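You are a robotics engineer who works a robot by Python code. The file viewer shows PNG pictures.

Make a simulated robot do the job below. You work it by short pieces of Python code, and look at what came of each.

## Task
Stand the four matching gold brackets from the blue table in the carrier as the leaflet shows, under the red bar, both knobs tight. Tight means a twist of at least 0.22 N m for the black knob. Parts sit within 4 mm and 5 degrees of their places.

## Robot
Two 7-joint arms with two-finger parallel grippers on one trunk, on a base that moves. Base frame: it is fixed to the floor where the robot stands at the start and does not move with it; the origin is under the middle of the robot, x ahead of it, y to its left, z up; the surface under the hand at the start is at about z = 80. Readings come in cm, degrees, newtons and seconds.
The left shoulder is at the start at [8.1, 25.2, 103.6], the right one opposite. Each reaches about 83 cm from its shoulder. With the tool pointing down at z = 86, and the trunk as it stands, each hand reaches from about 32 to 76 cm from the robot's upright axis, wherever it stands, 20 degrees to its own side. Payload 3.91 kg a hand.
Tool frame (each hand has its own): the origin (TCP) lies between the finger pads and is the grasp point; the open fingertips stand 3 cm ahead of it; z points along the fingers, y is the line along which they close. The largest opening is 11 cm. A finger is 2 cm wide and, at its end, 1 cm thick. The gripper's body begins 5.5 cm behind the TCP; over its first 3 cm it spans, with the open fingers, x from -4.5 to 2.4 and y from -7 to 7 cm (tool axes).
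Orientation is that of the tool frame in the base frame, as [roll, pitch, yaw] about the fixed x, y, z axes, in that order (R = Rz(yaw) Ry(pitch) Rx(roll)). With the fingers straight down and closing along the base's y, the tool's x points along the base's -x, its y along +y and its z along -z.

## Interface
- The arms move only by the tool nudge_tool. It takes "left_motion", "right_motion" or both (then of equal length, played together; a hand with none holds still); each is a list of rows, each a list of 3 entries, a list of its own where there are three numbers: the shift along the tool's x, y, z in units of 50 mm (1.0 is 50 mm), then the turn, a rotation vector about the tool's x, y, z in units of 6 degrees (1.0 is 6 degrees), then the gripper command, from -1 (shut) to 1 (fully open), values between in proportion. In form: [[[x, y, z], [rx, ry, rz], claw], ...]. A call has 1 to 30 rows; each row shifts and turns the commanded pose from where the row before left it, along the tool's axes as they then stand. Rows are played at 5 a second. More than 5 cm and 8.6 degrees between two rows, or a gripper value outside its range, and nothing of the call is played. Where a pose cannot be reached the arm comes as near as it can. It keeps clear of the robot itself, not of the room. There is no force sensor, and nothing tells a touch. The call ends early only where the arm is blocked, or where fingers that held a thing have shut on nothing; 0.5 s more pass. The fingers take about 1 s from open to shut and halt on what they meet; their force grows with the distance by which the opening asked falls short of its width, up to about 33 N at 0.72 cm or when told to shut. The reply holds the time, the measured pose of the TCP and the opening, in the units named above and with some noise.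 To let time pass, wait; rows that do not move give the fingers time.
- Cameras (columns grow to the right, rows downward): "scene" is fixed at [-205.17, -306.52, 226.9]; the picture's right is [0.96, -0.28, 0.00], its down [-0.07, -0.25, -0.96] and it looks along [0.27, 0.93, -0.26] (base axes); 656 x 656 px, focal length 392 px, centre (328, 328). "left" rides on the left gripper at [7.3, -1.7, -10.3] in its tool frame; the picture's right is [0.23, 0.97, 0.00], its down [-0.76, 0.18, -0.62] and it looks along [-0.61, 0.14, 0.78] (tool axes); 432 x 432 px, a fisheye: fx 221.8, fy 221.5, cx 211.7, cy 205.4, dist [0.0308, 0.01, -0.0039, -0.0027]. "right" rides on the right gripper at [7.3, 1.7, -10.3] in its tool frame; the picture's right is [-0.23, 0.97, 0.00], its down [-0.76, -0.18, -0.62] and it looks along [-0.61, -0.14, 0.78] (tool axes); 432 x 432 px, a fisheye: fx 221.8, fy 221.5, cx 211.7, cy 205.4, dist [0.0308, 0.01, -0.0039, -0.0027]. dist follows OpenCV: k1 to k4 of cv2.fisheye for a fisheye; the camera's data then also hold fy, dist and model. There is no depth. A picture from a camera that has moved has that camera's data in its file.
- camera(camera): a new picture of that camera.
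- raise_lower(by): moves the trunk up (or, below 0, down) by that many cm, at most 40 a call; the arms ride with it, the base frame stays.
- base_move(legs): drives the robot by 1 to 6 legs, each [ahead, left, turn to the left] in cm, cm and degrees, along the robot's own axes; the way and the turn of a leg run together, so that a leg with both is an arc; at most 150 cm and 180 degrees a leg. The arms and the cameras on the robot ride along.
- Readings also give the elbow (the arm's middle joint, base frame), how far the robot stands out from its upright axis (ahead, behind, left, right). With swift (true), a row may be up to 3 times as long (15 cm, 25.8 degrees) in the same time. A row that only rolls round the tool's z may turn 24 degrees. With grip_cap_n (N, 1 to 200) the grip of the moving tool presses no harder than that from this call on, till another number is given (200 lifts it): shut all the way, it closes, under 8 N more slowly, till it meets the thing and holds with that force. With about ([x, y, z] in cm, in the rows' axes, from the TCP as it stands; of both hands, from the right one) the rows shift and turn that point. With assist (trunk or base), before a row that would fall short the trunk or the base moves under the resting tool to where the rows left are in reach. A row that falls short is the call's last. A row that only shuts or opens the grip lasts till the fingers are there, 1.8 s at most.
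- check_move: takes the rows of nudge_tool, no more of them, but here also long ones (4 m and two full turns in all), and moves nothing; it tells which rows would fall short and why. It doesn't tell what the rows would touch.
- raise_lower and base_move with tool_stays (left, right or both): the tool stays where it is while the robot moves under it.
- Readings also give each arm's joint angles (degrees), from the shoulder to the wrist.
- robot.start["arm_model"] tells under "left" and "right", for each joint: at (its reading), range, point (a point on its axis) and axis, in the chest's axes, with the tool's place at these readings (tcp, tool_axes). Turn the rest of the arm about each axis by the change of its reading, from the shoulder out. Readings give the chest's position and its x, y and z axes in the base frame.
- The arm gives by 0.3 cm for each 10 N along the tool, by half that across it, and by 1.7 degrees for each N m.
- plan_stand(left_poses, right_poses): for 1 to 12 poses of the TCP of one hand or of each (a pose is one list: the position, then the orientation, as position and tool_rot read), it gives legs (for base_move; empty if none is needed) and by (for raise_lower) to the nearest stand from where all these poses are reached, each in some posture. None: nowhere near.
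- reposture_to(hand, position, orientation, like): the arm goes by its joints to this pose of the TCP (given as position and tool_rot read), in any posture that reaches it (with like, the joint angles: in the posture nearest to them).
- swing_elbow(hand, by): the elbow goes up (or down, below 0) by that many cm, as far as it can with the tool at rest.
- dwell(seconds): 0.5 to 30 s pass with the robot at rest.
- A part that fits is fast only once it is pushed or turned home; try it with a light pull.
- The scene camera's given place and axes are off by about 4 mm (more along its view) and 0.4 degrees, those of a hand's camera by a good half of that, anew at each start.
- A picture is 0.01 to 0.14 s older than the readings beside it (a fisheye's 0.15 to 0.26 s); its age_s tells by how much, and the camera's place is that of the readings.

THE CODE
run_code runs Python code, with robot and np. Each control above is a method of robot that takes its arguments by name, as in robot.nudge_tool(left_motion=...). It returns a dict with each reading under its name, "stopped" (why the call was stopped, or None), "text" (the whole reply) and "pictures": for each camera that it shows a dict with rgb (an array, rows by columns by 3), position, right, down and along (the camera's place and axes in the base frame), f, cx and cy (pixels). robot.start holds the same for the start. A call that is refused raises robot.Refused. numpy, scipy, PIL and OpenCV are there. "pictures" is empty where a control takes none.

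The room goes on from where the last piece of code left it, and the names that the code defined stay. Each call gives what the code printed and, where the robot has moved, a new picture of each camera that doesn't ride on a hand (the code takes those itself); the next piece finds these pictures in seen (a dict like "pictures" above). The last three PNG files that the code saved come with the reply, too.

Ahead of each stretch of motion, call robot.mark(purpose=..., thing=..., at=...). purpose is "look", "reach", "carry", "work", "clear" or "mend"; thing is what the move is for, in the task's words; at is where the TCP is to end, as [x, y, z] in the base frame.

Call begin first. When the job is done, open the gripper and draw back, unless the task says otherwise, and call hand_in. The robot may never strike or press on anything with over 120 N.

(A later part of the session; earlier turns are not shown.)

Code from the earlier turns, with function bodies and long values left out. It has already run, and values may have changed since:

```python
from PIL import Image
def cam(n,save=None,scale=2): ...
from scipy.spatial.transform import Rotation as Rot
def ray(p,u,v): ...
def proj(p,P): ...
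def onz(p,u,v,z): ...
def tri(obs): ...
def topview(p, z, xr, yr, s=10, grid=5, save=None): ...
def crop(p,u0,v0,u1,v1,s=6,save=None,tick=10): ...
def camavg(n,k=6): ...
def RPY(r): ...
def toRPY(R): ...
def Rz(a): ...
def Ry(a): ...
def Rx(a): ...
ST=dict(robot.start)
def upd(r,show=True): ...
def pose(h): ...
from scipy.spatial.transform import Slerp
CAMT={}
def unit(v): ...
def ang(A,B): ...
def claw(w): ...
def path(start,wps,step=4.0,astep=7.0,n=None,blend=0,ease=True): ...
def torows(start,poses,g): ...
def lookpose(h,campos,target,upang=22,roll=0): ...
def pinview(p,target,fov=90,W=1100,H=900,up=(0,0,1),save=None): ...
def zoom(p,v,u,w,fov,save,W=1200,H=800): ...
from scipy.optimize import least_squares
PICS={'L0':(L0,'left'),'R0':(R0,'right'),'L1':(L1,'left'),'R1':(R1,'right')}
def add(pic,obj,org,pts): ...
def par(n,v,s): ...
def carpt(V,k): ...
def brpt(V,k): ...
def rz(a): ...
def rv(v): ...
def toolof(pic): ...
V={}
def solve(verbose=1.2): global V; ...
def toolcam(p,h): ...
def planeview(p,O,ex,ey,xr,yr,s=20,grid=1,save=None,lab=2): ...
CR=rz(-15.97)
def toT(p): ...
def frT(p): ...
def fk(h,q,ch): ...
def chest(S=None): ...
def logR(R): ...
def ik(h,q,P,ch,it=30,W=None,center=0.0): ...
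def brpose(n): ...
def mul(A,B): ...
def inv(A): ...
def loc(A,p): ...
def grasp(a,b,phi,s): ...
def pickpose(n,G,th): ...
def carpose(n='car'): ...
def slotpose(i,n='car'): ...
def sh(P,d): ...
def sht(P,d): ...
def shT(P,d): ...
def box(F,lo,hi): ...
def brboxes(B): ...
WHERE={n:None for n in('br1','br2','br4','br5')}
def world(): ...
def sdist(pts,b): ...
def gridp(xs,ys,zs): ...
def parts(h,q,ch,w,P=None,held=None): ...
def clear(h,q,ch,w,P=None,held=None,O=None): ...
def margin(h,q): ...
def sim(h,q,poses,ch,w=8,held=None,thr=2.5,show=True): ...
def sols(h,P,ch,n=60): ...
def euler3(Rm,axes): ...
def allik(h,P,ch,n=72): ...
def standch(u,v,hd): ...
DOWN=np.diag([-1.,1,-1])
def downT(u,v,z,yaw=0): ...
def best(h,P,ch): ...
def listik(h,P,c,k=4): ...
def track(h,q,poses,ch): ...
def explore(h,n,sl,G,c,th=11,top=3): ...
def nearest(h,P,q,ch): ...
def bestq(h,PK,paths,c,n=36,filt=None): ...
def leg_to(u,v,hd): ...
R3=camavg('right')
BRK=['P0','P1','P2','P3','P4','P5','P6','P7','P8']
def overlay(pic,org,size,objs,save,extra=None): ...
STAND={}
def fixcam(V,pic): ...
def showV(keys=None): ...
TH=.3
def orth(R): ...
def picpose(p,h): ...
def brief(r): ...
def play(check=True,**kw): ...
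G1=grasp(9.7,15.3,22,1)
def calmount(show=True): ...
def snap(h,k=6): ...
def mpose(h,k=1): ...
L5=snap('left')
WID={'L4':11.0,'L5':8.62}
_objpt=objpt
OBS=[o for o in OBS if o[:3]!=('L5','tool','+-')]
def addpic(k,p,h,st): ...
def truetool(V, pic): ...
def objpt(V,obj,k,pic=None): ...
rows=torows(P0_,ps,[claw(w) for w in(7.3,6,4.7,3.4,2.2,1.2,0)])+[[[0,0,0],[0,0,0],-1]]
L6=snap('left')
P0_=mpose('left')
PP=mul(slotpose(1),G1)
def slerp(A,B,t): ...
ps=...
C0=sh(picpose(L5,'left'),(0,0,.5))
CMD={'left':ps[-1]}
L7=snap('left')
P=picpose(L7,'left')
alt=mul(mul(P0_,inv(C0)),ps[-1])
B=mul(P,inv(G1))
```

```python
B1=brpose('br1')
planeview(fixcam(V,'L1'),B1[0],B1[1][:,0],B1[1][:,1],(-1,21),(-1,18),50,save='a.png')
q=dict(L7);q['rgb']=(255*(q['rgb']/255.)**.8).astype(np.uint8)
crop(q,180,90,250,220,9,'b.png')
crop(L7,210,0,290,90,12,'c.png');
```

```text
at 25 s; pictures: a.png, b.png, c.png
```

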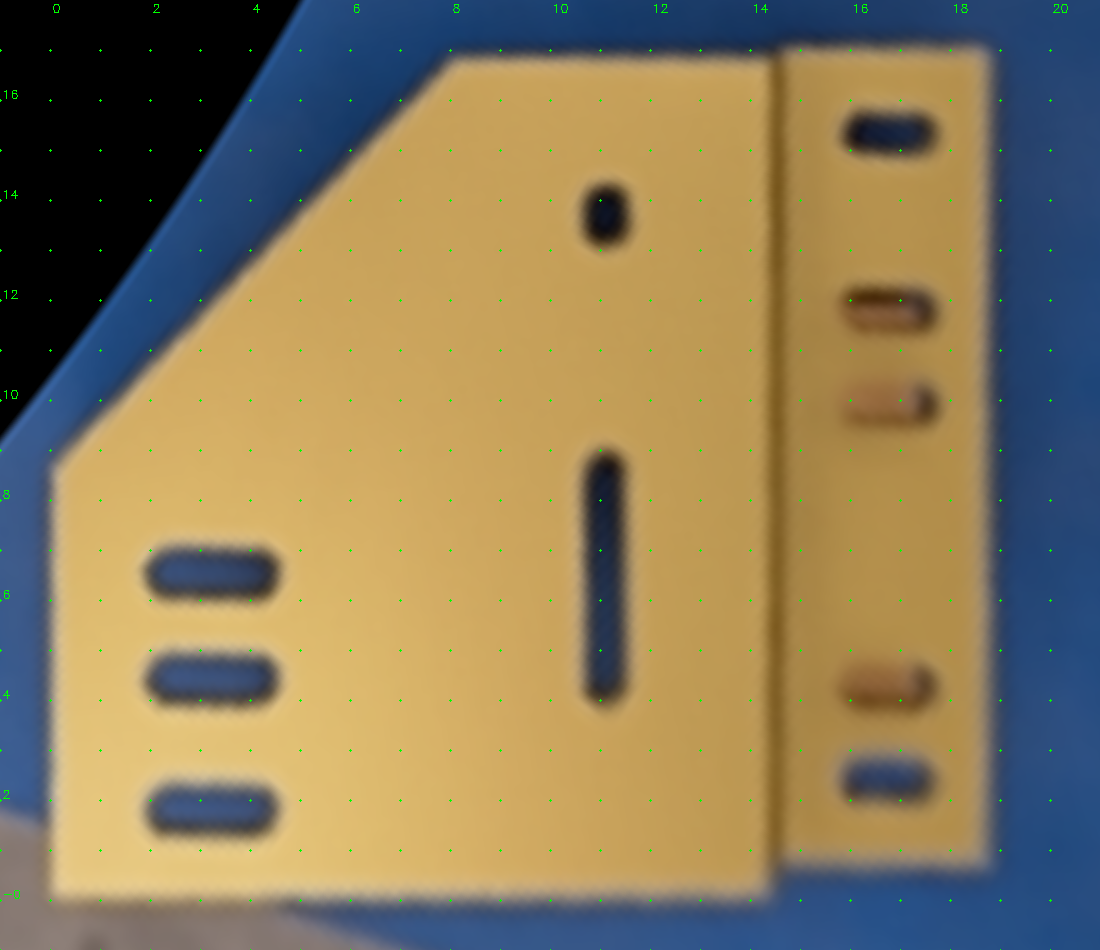

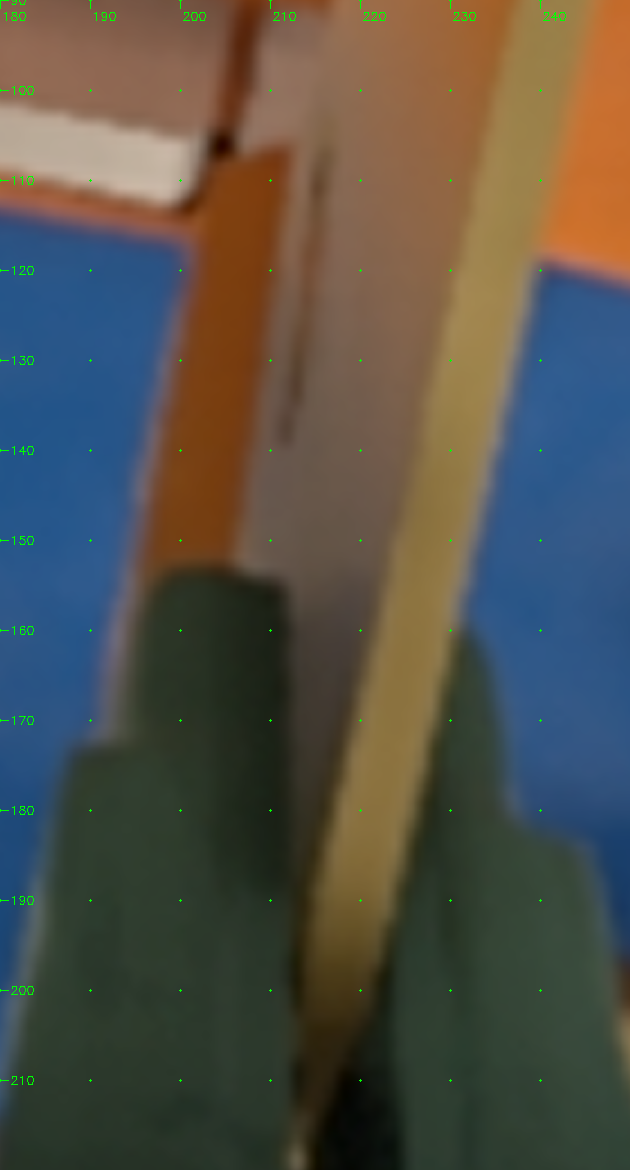

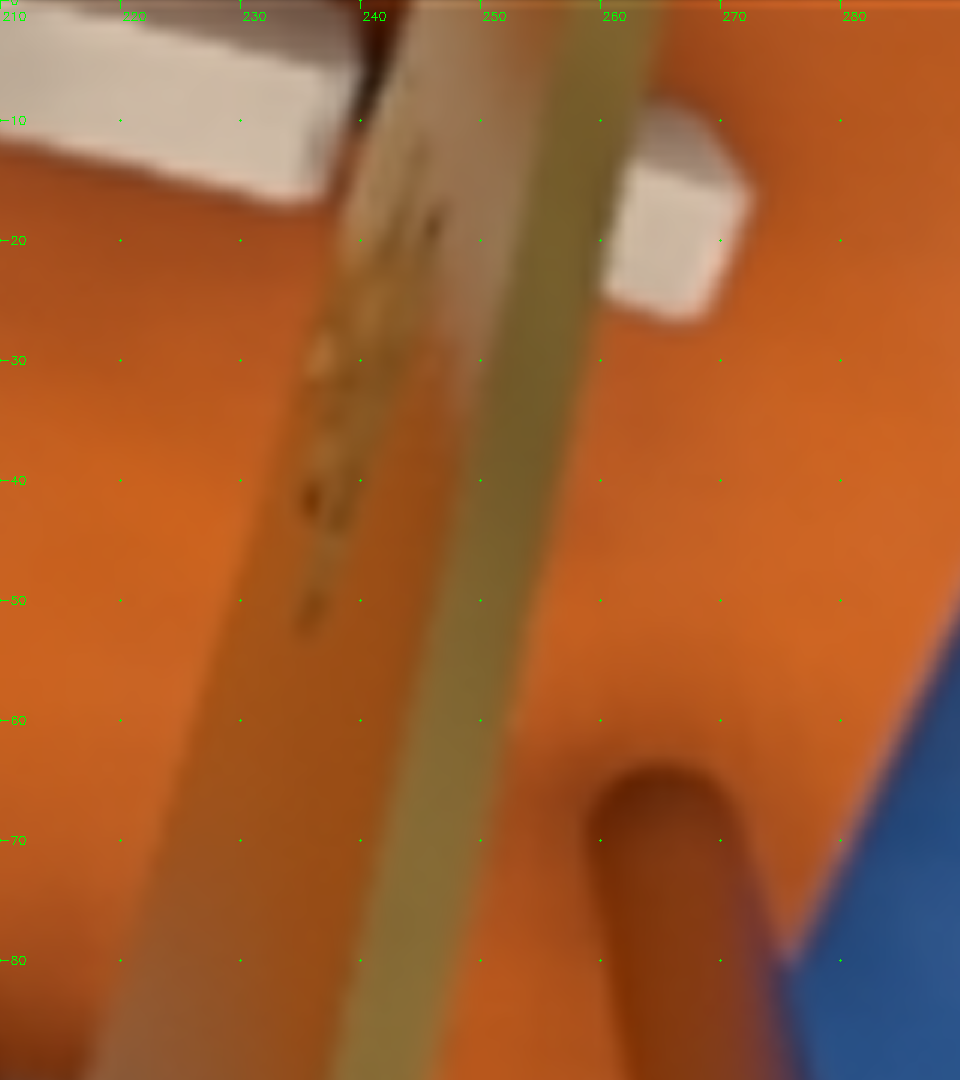

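```python
add('L7','car',(110,0,6),dict(FL=(876,738),f2=(506,20),r2=(358,621),r3=(156,589),pLb=(933,422),pLs=(1036,967)))
add('L7','car',(0,0,2.5),dict(pLt=(717,466),pRb=(212,102),FR=(205,231),r4=(262,236),oR=(252,250)))
add('L7','knL',(0,0,2.5),dict(top=(850,349)));add('L7','bar',(0,0,2.5),dict(hL=(916,481),hR=(680,413)))
SD=solve();showV(['car','mleft','ku','ou','fu','ru','pitch','f0','r0','j','L','H','pL7'])
def fitpose(c,B0,pts,lines,sig,show=True):
    def B(x): return mul(B0,mul((np.array([10,14,0.]),np.eye(3)),mul((x[:3],rv(x[3:6])),(-np.array([10,14,0.]),np.eye(3)))))
    def res(x):
        b=B(x);r=[]
        for it in pts:
            X,uv,s=it[:3];cc=it[3] if len(it)>3 else c
            r+=list((proj(cc,b[0]+b[1]@np.array(X,float))-uv)/s)
        for it in lines:
            A_,B_,uvs=it[:3];cc=it[3] if len(it)>3 else c
            n=unit(np.cross(b[0]+b[1]@np.array(A_,float)-cc['position'],b[0]+b[1]@np.array(B_,float)-cc['position']))
            for uv in uvs: r.append(n@ray(cc,*uv)*222/.5)
        return np.r_[r,x/np.array(sig)]
    s=least_squares(res,np.zeros(6))
    if show: print('dx',s.x,'sd',np.sqrt(np.diag(np.linalg.inv(s.jac.T@s.jac))),'\nres',s.fun.round(1))
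    return B(s.x)
def bp(k,n=0,da=0): return brpt(V,k)+[da,0,n]
def report(B,sl):
    S=slotpose(sl)
    for k,X in(('P0',bp('P0')),('front comb',(3.9,0,0)),('rear comb',(17,0,0)),('top',(11,17,0))): print(k,loc(S,B[0]+B[1]@np.array(X))-X)
c=fixcam(V,'L7');T7=truetool(V,'L7')
B=fitpose(c,mul(T7,inv(G1)),[(bp('P8',TH,-.17),(212.2,106.3),.6),(bp('P7',TH,-.17),(203.8,108.6),.6),(bp('P2',TH/2),(217,205),1),((11.46,8.88,TH),(211.7,139.6),1),((4.57,6.68,TH),(235.3,53),1)],
 [(bp('P1',TH),bp('P2',TH),[(256.8,0),(237.3,90),(223.5,150)]),(bp('P1'),bp('P2'),[(265.2,0),(246.2,90),(232.5,150)]),(bp('P0',TH),bp('P8',TH),[(244.3,0),(237.8,20),(217,89)]),(bp('P7',TH),bp('P6',TH),[(200.8,120)])],[.5,.5,.08,.5,.5,2])
report(B,1)
```

```text
rms 0.2985939397083284
('L4', 'tool', '--', 132.5, 167.0) [ 0.27 -1.77]
{'car': [59.24, -23.08, 80.65, -16.02], 'mleft': [-0.1, 0.05, 0.11, -0.07, 0.25, -0.03], 'ku': [-11.62], 'ou': [8.93], 'fu': [-7.15], 'ru': [5.97], 'pitch': [4.59], 'f0': [0.0], 'r0': [-1.03], 'j': [1.08], 'L': [19.26], 'H': [16.87]}
dx [ 0.24  0.08  0.06 -0.11  0.1   0.43] sd [0.12 0.1  0.03 0.12 0.15 0.32] 
res [ 1.1  0.  -1.4 -0.4 -0.8 -0.1 -0.1  1.   0.5 -0.9  1.7  1.8  3.1 -2.4 -2.7 -1.7  0.2  0.6  1.3 -1.2  0.5  0.2  0.8 -0.2  0.2  0.2]
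P0 [0.36 6.65 0.09]
front comb [0.36 6.65 0.08]
rear comb [0.36 6.65 0.07]
top [0.36 6.65 0.06]
at 25 s; pictures: none, as the robot has not moved
```

```python
TH=.4;G1=grasp(9.7,15.3,22,1)
B=fitpose(c,mul(T7,inv(G1)),[(bp('P8',TH,-.22),(212.2,106.3),.6),(bp('P7',TH,-.22),(203.8,108.6),.6),(bp('P2',TH/2),(217,205),1),((11.46,8.88,TH),(211.7,139.6),1),((4.57,6.68,TH),(235.3,53),1)],
 [(bp('P1',TH),bp('P2',TH),[(256.8,0),(237.3,90),(223.5,150)]),(bp('P1'),bp('P2'),[(265.2,0),(246.2,90),(232.5,150)]),(bp('P0',TH),bp('P8',TH),[(244.3,0),(237.8,20),(217,89)]),(bp('P7',TH),bp('P6',TH),[(200.8,120)])],[.5,.5,.08,.5,.5,2])
report(B,1)
C=carpose()
planeview(fixcam(V,'R0'),C[0]+[0,0,1.95],-C[1][:,1],C[1][:,0],(-16,16),(-14,-2),40,save='a.png')
planeview(fixcam(V,'L3'),C[0]+[0,0,2.05],-C[1][:,1],C[1][:,0],(-16,16),(2,12),40,save='b.png')
print(loc(C,slotpose(1)[0]))
```

```text
dx [0.32 0.02 0.04 0.01 0.16 0.46] sd [0.12 0.1  0.03 0.12 0.15 0.32] 
res [ 1.1 -0.1 -1.3 -0.5 -0.7 -0.5 -0.4  1.1 -0.1 -0.3  0.3 -0.1  1.1 -0.7 -0.7  0.3 -0.   0.4  1.3 -1.1  0.6  0.   0.5  0.   0.3  0.2]
P0 [0.45 6.58 0.04]
front comb [0.45 6.58 0.04]
rear comb [0.45 6.59 0.02]
top [0.43 6.59 0.04]
[-10.98   7.12   0.  ]
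at 25 s; pictures: a.png, b.png
```

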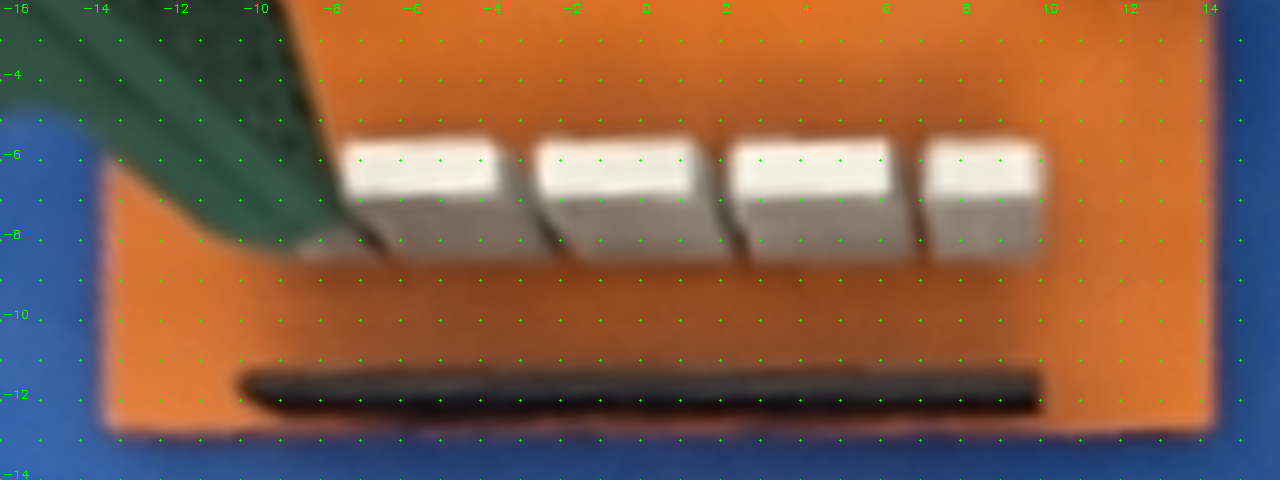

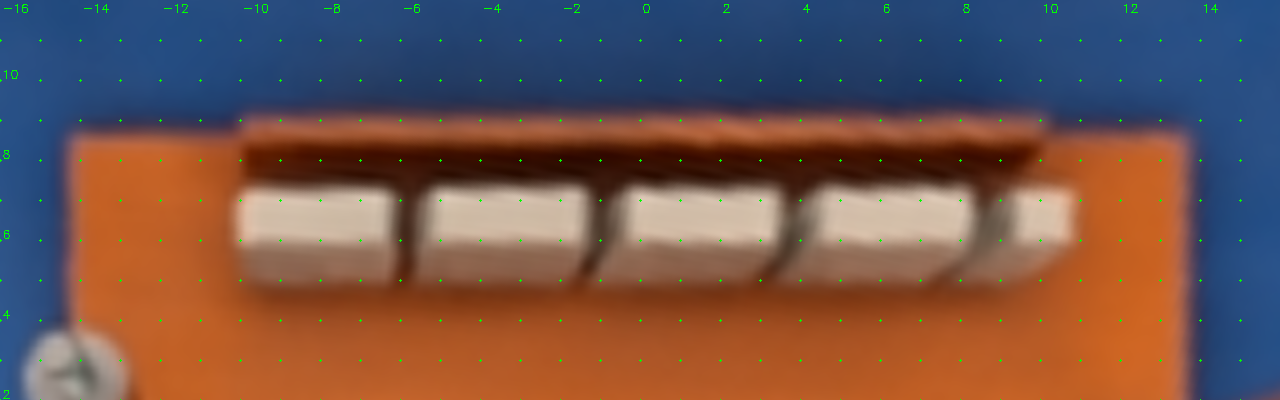

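```python
def go(h,wps,g,check=True,**kw):
    pk={k:kw.pop(k) for k in('step','astep','n','blend','ease') if k in kw}
    ps=path(CMD[h],wps,**pk)
    if callable(g): g=g(len(ps))
    r=play(check,**{h+'_motion':torows(CMD[h],ps,g)},**kw);CMD[h]=ps[-1];err(h);return r
def err(h):
    P=mpose(h);print(h,'meas-cmd (table axes)',(P[0]-CMD[h][0])@CR,'rot',np.degrees(logR(P[1]@CMD[h][1].T))@CR)
C0=CMD['left']
r=go('left',[shT(C0,(-.42,.03,-1.3)),shT(C0,(-.42,.03,-5.15))],-1,step=1.0,blend=.5)
L8=snap('left');addpic('L8',L8,'left','sA')
HB=mul(inv(T7),B);B=mul(picpose(L8,'left'),HB)
overlay('L8',(110,0,6),(210,180),['car'],'a.png',{k:B[0]+B[1]@(brpt(V,k)+[0,0,TH]) for k in BRK+['hole','slot']})
```

```text
t 26.3 stopped None
left [-1.62  7.22 97.52] [-179.9, 21.7, 164.1] w 0.37 [116.6, 29.7, -89.3, 94.1, 71.7, -79.9, 60.9] elb [-27.  32. 115.]
right [  6.44 -63.86 120.44] [-166.6, 44.2, 163.0] w 11.02 [-4.9, 123.3, 32.0, 73.3, 94.2, -54.4, 20.6] elb [-37. -60. 130.]
  > left joints allow a turn about the tool's z of: [230.0, -140.0]
left meas-cmd (table axes) [ 0.07  0.07 -0.18] rot [0.01 0.37 0.11]
L8 (110, 0, 6) {'car.FL': (874, 879), 'car.oL': (695, 886), 'car.f1': (774, 178), 'car.f2': (435, 104), 'car.f3': (107, 69), 'car.r1': (525, 826), 'car.r2': (295, 782), 'car.r3': (72, 746), 'car.pLb': (943, 544), 'P6': (521, 810), 'P7': (556, 658), 'P8': (615, 646), 'slot': (626, 720)}
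at 26 s; pictures: scene, a.png
```

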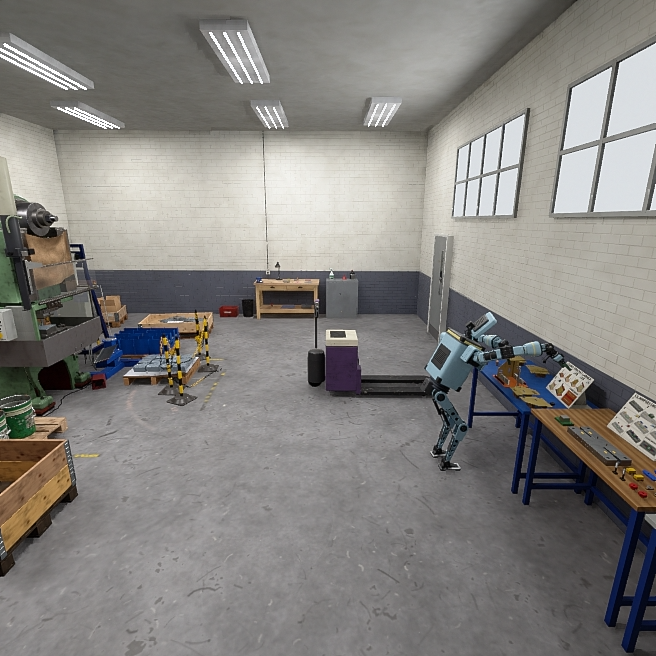

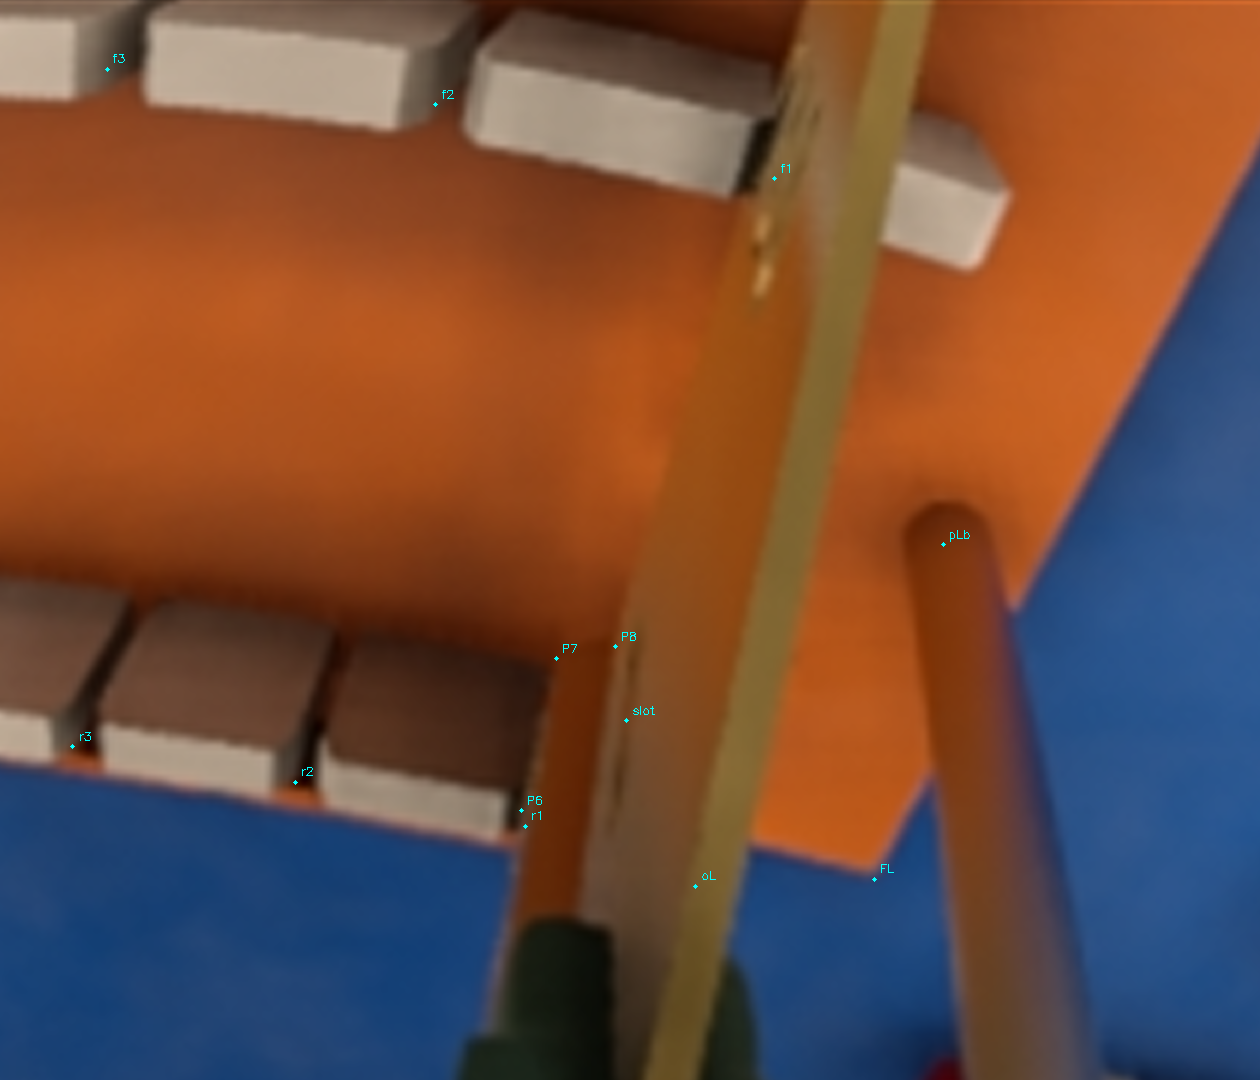

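```python
r=go('left',[shT(CMD['left'],(0,0,-1.95))],-1,step=.8)
L9=snap('left');addpic('L9',L9,'left','sA')
B=mul(picpose(L9,'left'),HB);report(B,1)
overlay('L9',(110,0,6),(210,180),['car'],'a.png',{k:B[0]+B[1]@(brpt(V,k)+[0,0,TH]) for k in BRK+['hole','slot']})
```

```text
t 27.3 stopped None
left [-1.79  6.99 96.05] [-179.9, 22.0, 164.1] w 0.37 [115.5, 29.8, -90.5, 94.4, 70.1, -78.2, 61.8] elb [-27.  32. 114.]
right [  6.41 -63.85 120.52] [-166.6, 44.4, 162.8] w 11.02 [-5.0, 123.3, 32.0, 73.3, 94.2, -54.3, 20.7] elb [-37. -60. 130.]
  > left joints allow a turn about the tool's z of: [230.0, -150.0]
left meas-cmd (table axes) [-0.12 -0.07  0.37] rot [-0.01 -0.12  0.03]
P0 [-0.01 -0.05  0.06]
front comb [-0.01 -0.01  0.05]
rear comb [-0.01  0.12  0.01]
top [-0.18  0.06  0.03]
L9 (110, 0, 6) {'car.FL': (881, 919), 'car.oL': (699, 931), 'car.f1': (784, 216), 'car.f2': (423, 137), 'car.f3': (75, 101), 'car.r1': (523, 878), 'car.r2': (286, 833), 'car.r3': (57, 796), 'car.pLb': (956, 585), 'P6': (521, 810), 'P7': (556, 658), 'P8': (615, 646), 'slot': (626, 720)}
at 27 s; pictures: scene, a.png
```

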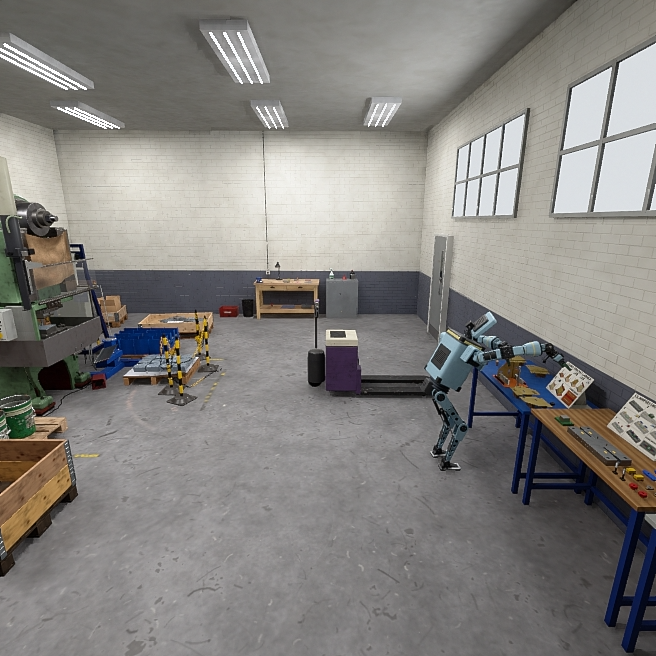

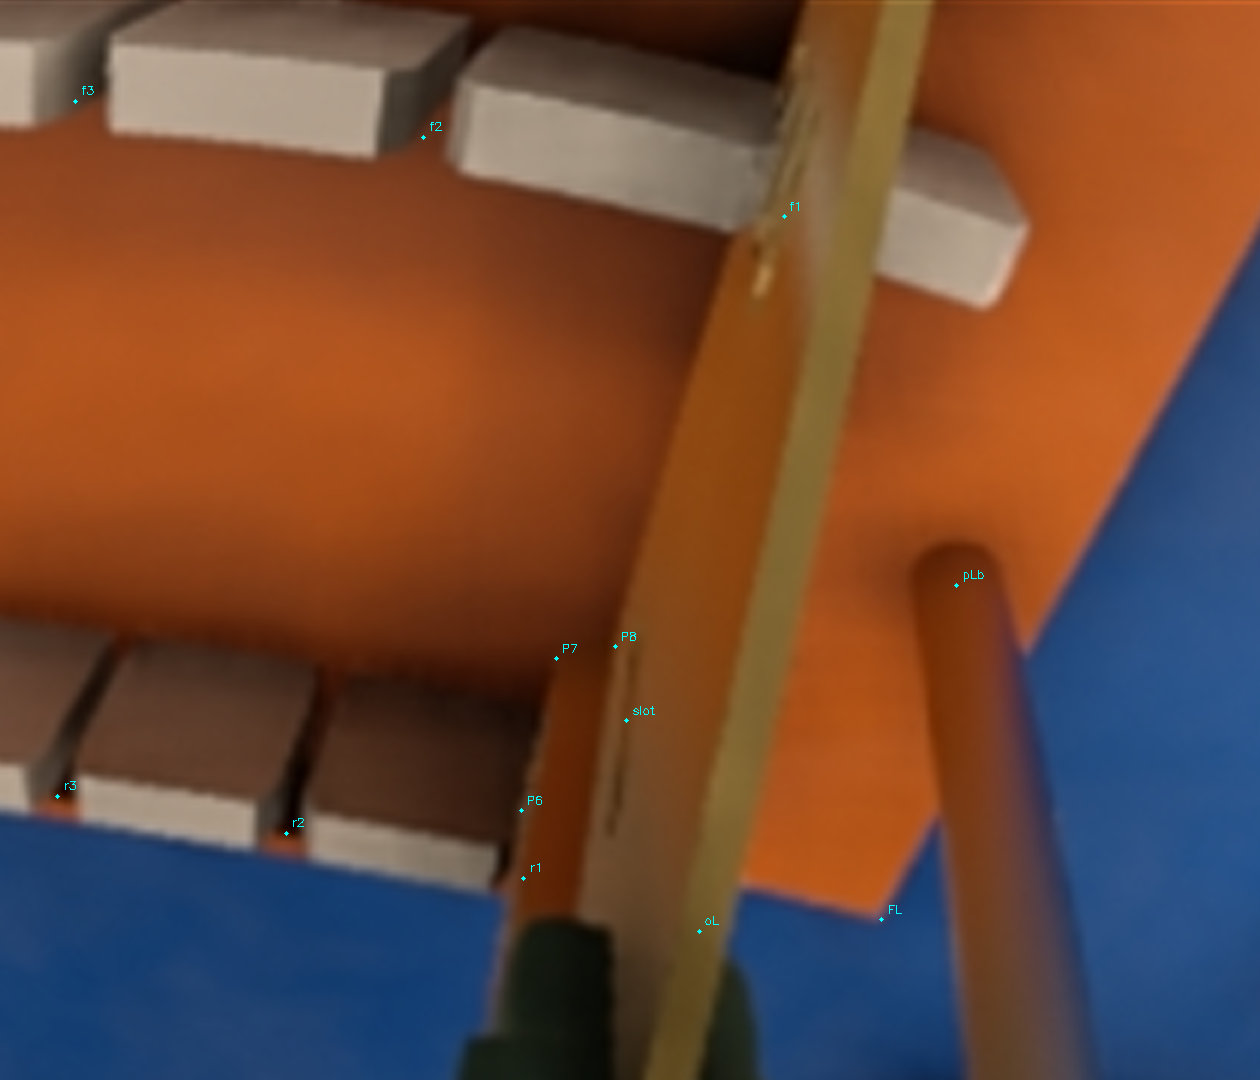

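```python
C0=CMD['left'];WHERE['br1']=1
END=(frT([-2,9,109]),CR@Ry(-8)@DOWN)
a=sh(C0,(0,0,.3))
ps=[a,a,a]+path(a,[sh(a,(0,0,6.5)),END],step=3,blend=.8)
sim('left',ST['left_joint angles'],ps,chest(),w=2.6)
robot.mark(purpose='clear',thing='gold bracket in the leftmost slot',at=END[0].tolist())
r=play(left_motion=torows(C0,ps,[-1]+[claw(2.6)]*(len(ps)-1)));CMD['left']=ps[-1];err('left')
L10=snap('left');addpic('L10',L10,'left','sA')
B=slotpose(1)
overlay('L10',(50,0,5),(260,230),['car'],'a.png',{k:B[0]+B[1]@(brpt(V,k)+[0,0,TH/2]) for k in BRK})
```

```text
q [127.  25. -84.  78.  91. -97.  48.] err 0.000 marg 18.0 J6 jstep 6 elbowT [-26.  30. 121.] {('finger', 'posts'): 2.0, ('finger', 'br1'): 1.0, ('body', 'posts'): 1.8}
t 30.3 stopped None
left [ -1.94   8.91 108.91] [-179.9, 7.9, 163.9] w 2.61 [126.5, 24.9, -83.0, 77.7, 91.1, -97.7, 48.1] elb [-26.  30. 121.]
right [  6.46 -63.87 120.48] [-166.6, 44.3, 163.0] w 11.02 [-5.0, 123.3, 32.0, 73.3, 94.2, -54.3, 20.7] elb [-37. -60. 130.]
  > left joints allow a turn about the tool's z of: [220.0, -120.0]
left meas-cmd (table axes) [ 0.02  0.08 -0.22] rot [-0.05  0.17 -0.12]
L10 (50, 0, 5) {'car.NL': (1105, 128), 'car.FL': (913, 697), 'car.FR': (184, 572), 'car.kR': (282, 10), 'car.kL': (961, 103), 'car.oL': (797, 690), 'car.oR': (265, 599), 'car.f1': (813, 227), 'car.f2': (647, 194), 'car.f3': (484, 172), 'car.f4': (330, 160), 'car.r1': (689, 623), 'car.r2': (551, 598), 'car.r3': (416, 577), 'car.r4': (288, 559), 'car.pRb': (221, 345), 'car.pLb': (931, 459), 'car.pLs': (979, 695), 'car.pLt': (992, 762), 'P0': (847, 97), 'P1': (847, 92), 'P2': (745, 507), 'P3': (689, 772), 'P4': (638, 784), 'P5': (616, 924), 'P6': (692, 626), 'P7': (713, 520), 'P8': (747, 511)}
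at 30 s; pictures: scene, a.png
```

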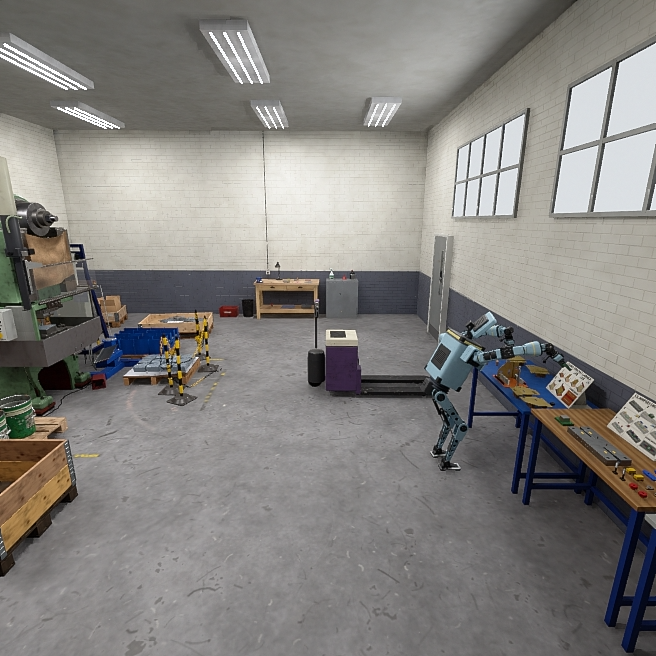

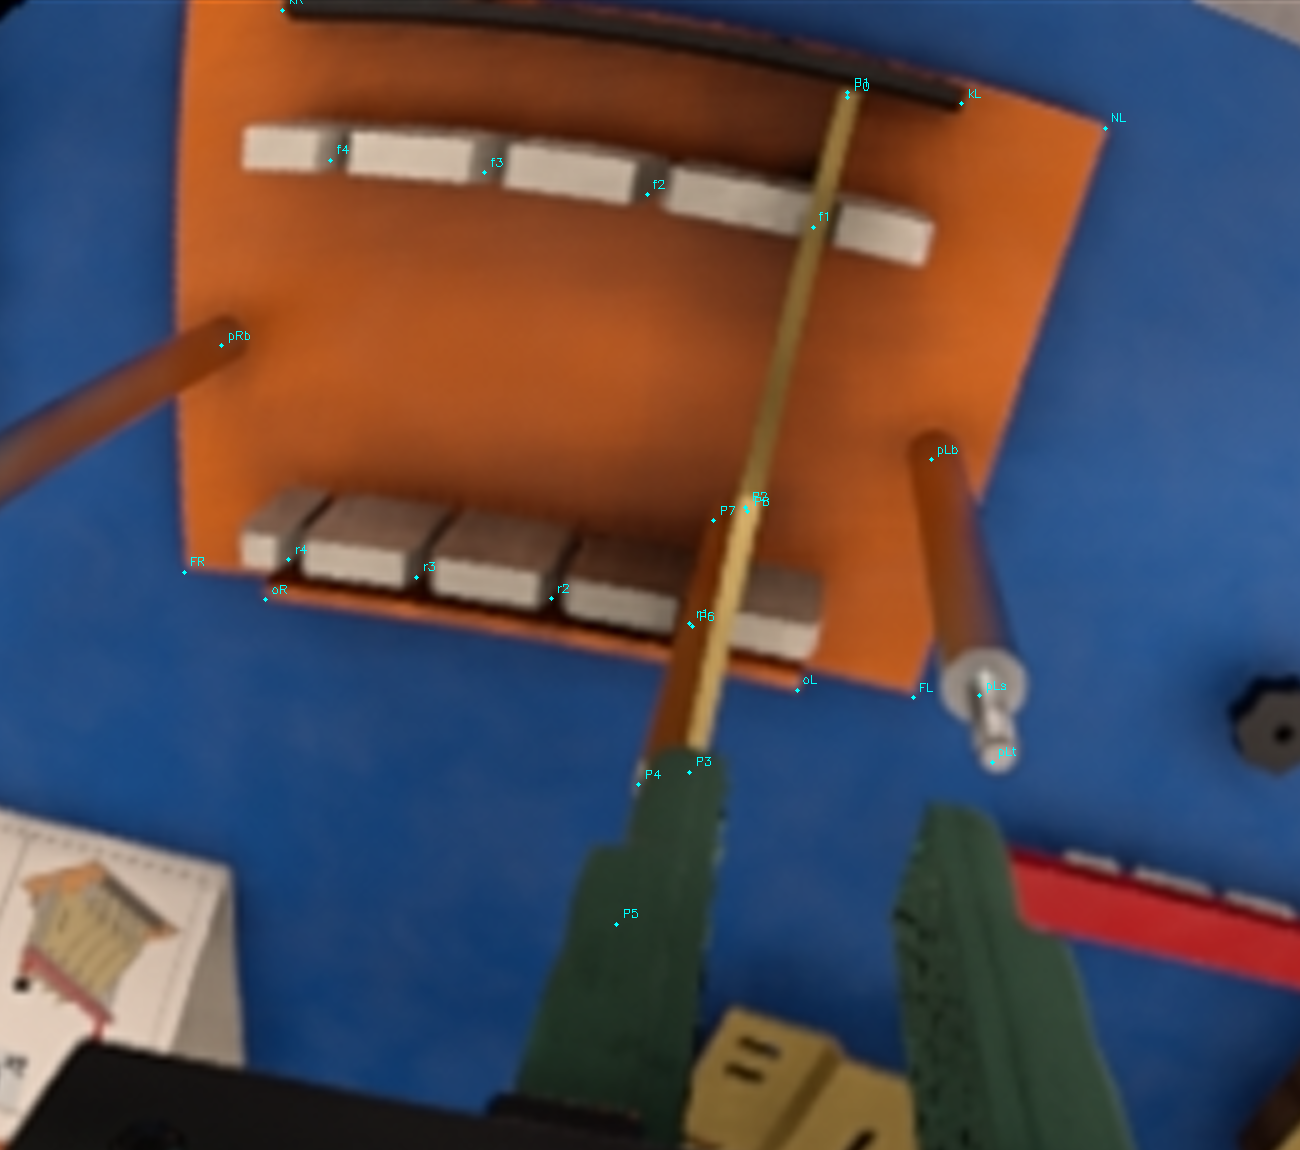

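```python
add('L10','car',(50,0,5),dict(NL=(1107,123),FL=(915,693),FR=(187,568),kL=(963,101),oL=(799,683),oR=(267,592),f1=(817,220),f2=(652,187),f3=(489,165),f4=(335,152),r2=(553,593),r3=(419,572),r4=(291,553),pRb=(225,339),pLb=(933,454),pLs=(983,686),pLt=(997,754)))
add('L10','knL',(50,0,5),dict(top=(1283,733)))
calmount()
def about(P,c,Q): return c+Q@(P[0]-c),Q@P[1]
def pick5(G,roll=7,pitch=3):
    B=brpose('br5');P=mul(B,G)
    P=about(P,B[0]+B[1]@np.array([0,2.7,TH]),rv(-B[1][:,0]*roll))
    return about(P,P[0],rv(-B[1][:,1]*pitch))
G5=grasp(6.4,13.8,95,1);PK5=pick5(G5);PP5=mul(slotpose(4),G5)
print(toT(PK5[0]),PK5[1].T@CR)
CMD['right']=mpose('right');ch=chest()
d5=unit(PK5[1][:,2]*[1,1,0]);pre5=sh(PK5,-8*d5)
hi5=(pre5[0]+CR@[-1,0,12],rv(CR[:,1]*22)@pre5[1])
carry5=path(PK5,[shT(PK5,(3,4,12)),shT(PP5,(8,-22,22)),sh(PP5,(0,0,22)),PP5],blend=1,step=5,astep=8)
ps=path(CMD['right'],[hi5]);print(len(ps))
q=sim('right',ST['right_joint angles'],ps,ch)
q=sim('right',q,path(hi5,[pre5,PK5]),ch,w=5.2)
q=sim('right',q,carry5,ch,w=.4)
print(robot.check_move(right_motion=torows(CMD['right'],ps,1))['text'])
o=bestq('right',PK5,[carry5,path(PK5,[pre5,hi5])],ch,n=48,filt=lambda q:q[1]<90);print(o)
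```

```text
left [  7.33  -1.69 -10.47] [0.05 0.13 0.08] [0.27 0.12 0.05 0.14 0.11 0.11 0.06 0.12 0.1  0.14 0.09]
right [  7.45   1.68 -10.33] [0.05 0.11 0.06] [0.13 0.04 0.14 0.08]
[ -8.46 -59.19  86.72] [[ 0.08  0.99 -0.13]
 [ 0.05  0.12  0.99]
 [ 1.   -0.09 -0.04]]
14
 q [  7.  26.  50. 137.  47. -69.  80.] err 0.000 marg 7.0 J4 jstep 11 elbowT [-58. -52.  87.] {}
 q [ 11.  18.  31. 107.  65. -19.  42.] err 0.000 marg 8.0 J4 jstep 17 elbowT [-56. -47.  84.] {('finger', 'supbr5'): 0.7, ('finger', 'br5'): 0.9, ('body', 'table'): 1.1, ('body', 'wood'): 1.5, ('body', 'br5'): 1.0, ('cam', 'br5'): 1.9}
 q [ 45.   0. -49. 101. -66. -60.  66.] err 0.000 marg 14.0 J2 jstep 11 elbowT [-39. -31.  84.] {('finger', 'supbr5'): 1.9, ('finger', 'br5'): 1.5, ('body', 'wood'): 2.2, ('body', 'br5'): 0.5, ('cam', 'carrier'): 2.1}
every row is in reach
(np.float64(6.865474046136569), np.float64(260.1632602817277), array([  2.14,  35.53,  19.81, 107.07, -12.14,  -6.18, 134.55]), array([ 70.6 ,  13.05, -78.68, 101.46, -48.14, -85.59,  83.56]))
at 30 s; pictures: scene
```

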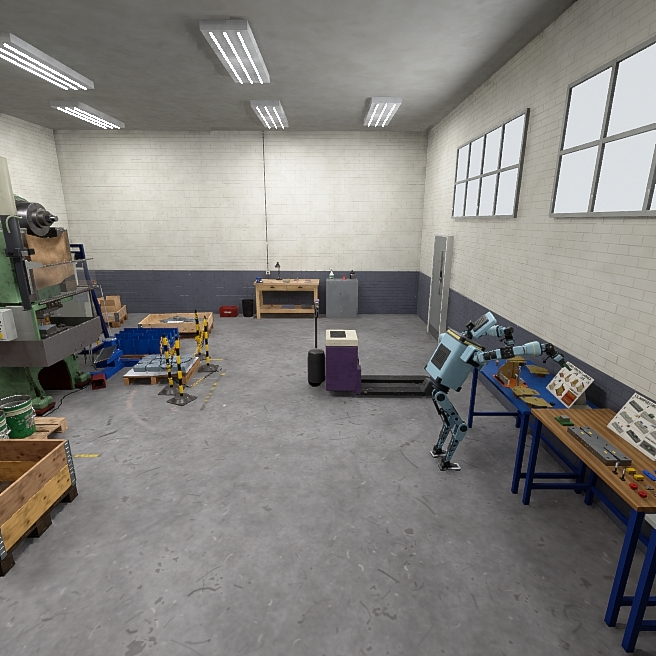

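```python
hi5=(pre5[0]+CR@[-.5,0,9],rv(CR[:,1]*16)@pre5[1])
ps=path(CMD['right'],[hi5],step=3.6,astep=7)
q=sim('right',ST['right_joint angles'],ps,ch,w=11,thr=5)
robot.mark(purpose='reach',thing='gold bracket (right corner)',at=PK5[0].tolist())
r=go('right',[hi5],lambda n:[claw(w) for w in np.interp(np.arange(n),[0,n-3],[10.5,5.4])],step=3.6,astep=7)
R4=snap('right');addpic('R4',R4,'right','sA')
overlay('R4',(120,0,4),(312,260),['br5','knR'],'a.png',{'w%d'%u:frT([u,-65.3,85.5]) for u in(-16,-10,0,20,45)})
```

```text
q [  4.  21.  47. 134.  46. -54.  74.] err 0.000 marg 10.0 J4 jstep 12 elbowT [-60. -49.  86.] {('finger', 'br5'): 5.0}
t 33.7 stopped None
left [ -1.91   8.94 108.89] [-179.9, 7.9, 163.9] w 2.61 [126.5, 25.0, -83.0, 77.7, 91.1, -97.8, 48.0] elb [-26.  30. 121.]
right [-17.04 -58.36  95.62] [108.6, 8.2, 71.5] w 5.39 [1.8, 22.1, 46.7, 134.3, 46.5, -53.1, 76.1] elb [-61. -50.  86.]
  > right joints allow a turn about the tool's z of: [270.0, -350.0]
right meas-cmd (table axes) [-0.25 -0.14 -0.12] rot [0.21 0.13 0.01]
R4 (120, 0, 4) {'br5.P2': (171, 599), 'br5.P3': (256, 510), 'br5.P4': (236, 503), 'br5.P5': (281, 460), 'br5.P6': (210, 23), 'br5.P7': (145, 18), 'br5.P8': (166, 9), 'br5.hole': (197, 461), 'br5.slot': (148, 229), 'knR.top': (252, 141), 'w-16': (36, 890), 'w-10': (144, 741), 'w0': (273, 575), 'w20': (415, 406), 'w45': (499, 313)}
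at 34 s; pictures: scene, a.png
```

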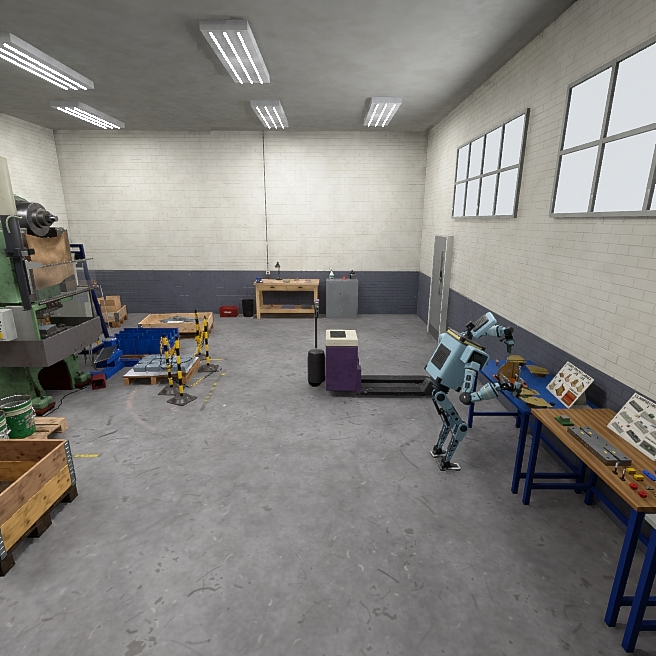

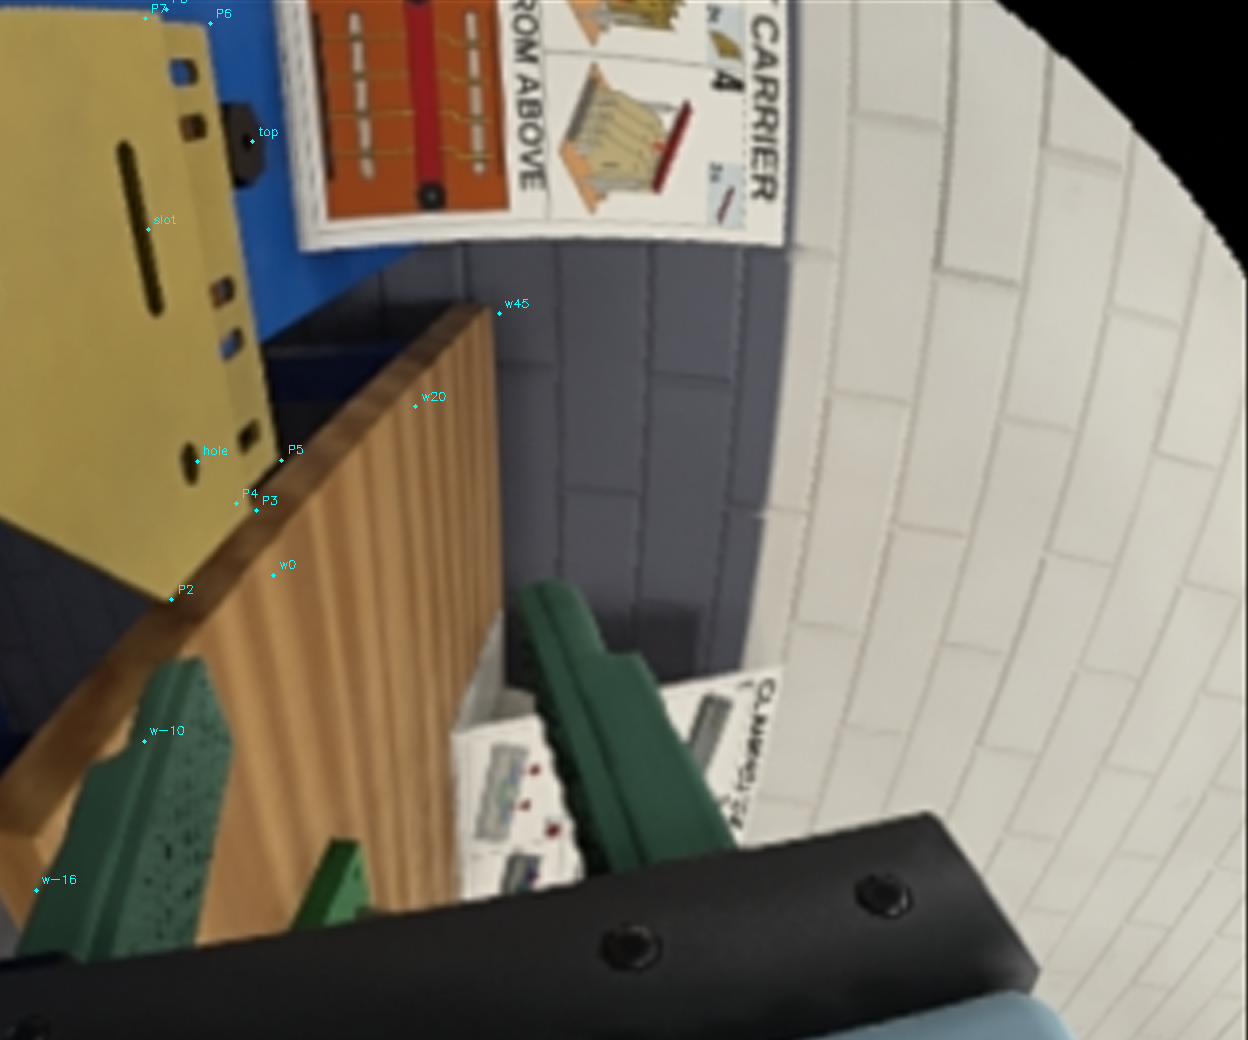

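```python
add('R4','br5',(120,0,4),dict(P2=(165,601),P3=(250,511),P5=(277,461),P6=(204,26),P8=(160,11),hole=(190,463),slot=(141,233)))
add('R4','knR',(120,0,4),dict(top=(247,141)))
add('R4','tool',(120,0,4),{'+-':(202,657),'--':(234,737)})
SD=solve();showV()
cR0,cR1,cR4=[fixcam(V,k) for k in('R0','R1','R4')]
PICS['R3']=(R3,'right');cR3=fixcam(V,'R3');del PICS['R3']
far,e=tri([(cR4,120+491/4,307/4),(cR3,257.5,88.5)]);print('far',toT(far),e)
LO=[(cR4,120+34/4,838/4),(cR4,120+491/4,307/4),(cR4,120+260/4,549/4),(cR3,257.5,88.5),(cR3,230.5,0),(cR0,24.5,220),(cR0,8,182),(cR0,44,255),(cR1,10.5,43),(cR1,95,109)]
def res(x):
    A_=frT([-16,x[0],x[2]]);B_=frT([45,x[1],x[2]])
    return [unit(np.cross(A_-c['position'],B_-c['position']))@ray(c,u,v)*222 for c,u,v in LO]
s=least_squares(res,[-65,-65,85]);print(s.x,s.fun)
cn=onz(cR4,120+34/4,838/4,s.x[2]);print('near corner',toT(cn),loc(brpose('br5'),cn))
Image.fromarray(R4['rgb']).resize((1080,1080),Image.LANCZOS).rotate(90).save('a.png')
S3=camavg('scene',10);crop(S3,470,365,550,420,14,'b.png')
L11=snap('left');Image.fromarray(L11['rgb']).resize((1080,1080),Image.LANCZOS).save('c.png')
```

```text
rms 0.29503283674881503
('L4', 'tool', '+-', 134.25, 139.0) [-0.18  1.32]
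('L4', 'tool', '--', 132.5, 167.0) [ 0.26 -2.04]
{'mleft': [-0.17, 0.07, 0.14, -0.08, 0.24, -0.02], 'mright': [0.04, 0.44, -0.28, 0.02, -0.0, 0.04], 'car': [59.21, -23.1, 80.62, -16.04], 'cw': [14.54], 'cn': [-12.29], 'cf': [9.25], 'ku': [-11.57], 'kz': [1.79], 'kw': [10.05], 'ou': [8.9], 'oz': [2.05], 'ow': [10.0], 'fu': [-7.17], 'ru': [5.97], 'cz': [4.48], 'pitch': [4.59], 'f0': [0.02], 'r0': [-1.02], 'pv': [12.52], 'ps': [16.75], 'pt': [19.41], 'hn': [8.63], 'a1': [8.05], 'a2': [14.37], 'a3': [14.96], 'L': [19.26], 'H': [16.87], 'j': [1.07], 'ah': [11.17], 'bh': [13.7], 'as_': [11.13], 'bs': [6.51], 'bz': [85.54], 'br1': [67.29, 34.8, -35.78], 'br2': [108.73, 24.01, -106.15], 'br4': [52.94, -64.56, 159.92], 'br5': [32.43, -62.97, -16.26], 'knL': [72.64, 2.56, 82.37], 'bar': [84.13, 4.12, 82.14, -15.99], 'knR': [56.35, -74.45, 82.19], 's0': [0.01, 0.06, -0.04], 'sA': [-0.0, -0.0, 0.0], 'tip': [0.95, 2.93, 0.07]}
far [ 48.34 -65.39  84.47] [0.3075124510530095, 0.4083552019071456]
[-64.12 -64.94  85.57] [ 0.72 -1.2  -1.68  0.48  0.12  1.66 -0.3   2.73 -0.37 -0.63]
near corner [-15.2  -64.23  85.57] [-0.27 18.74 -0.03]
at 34 s; pictures: a.png, b.png, c.png
```

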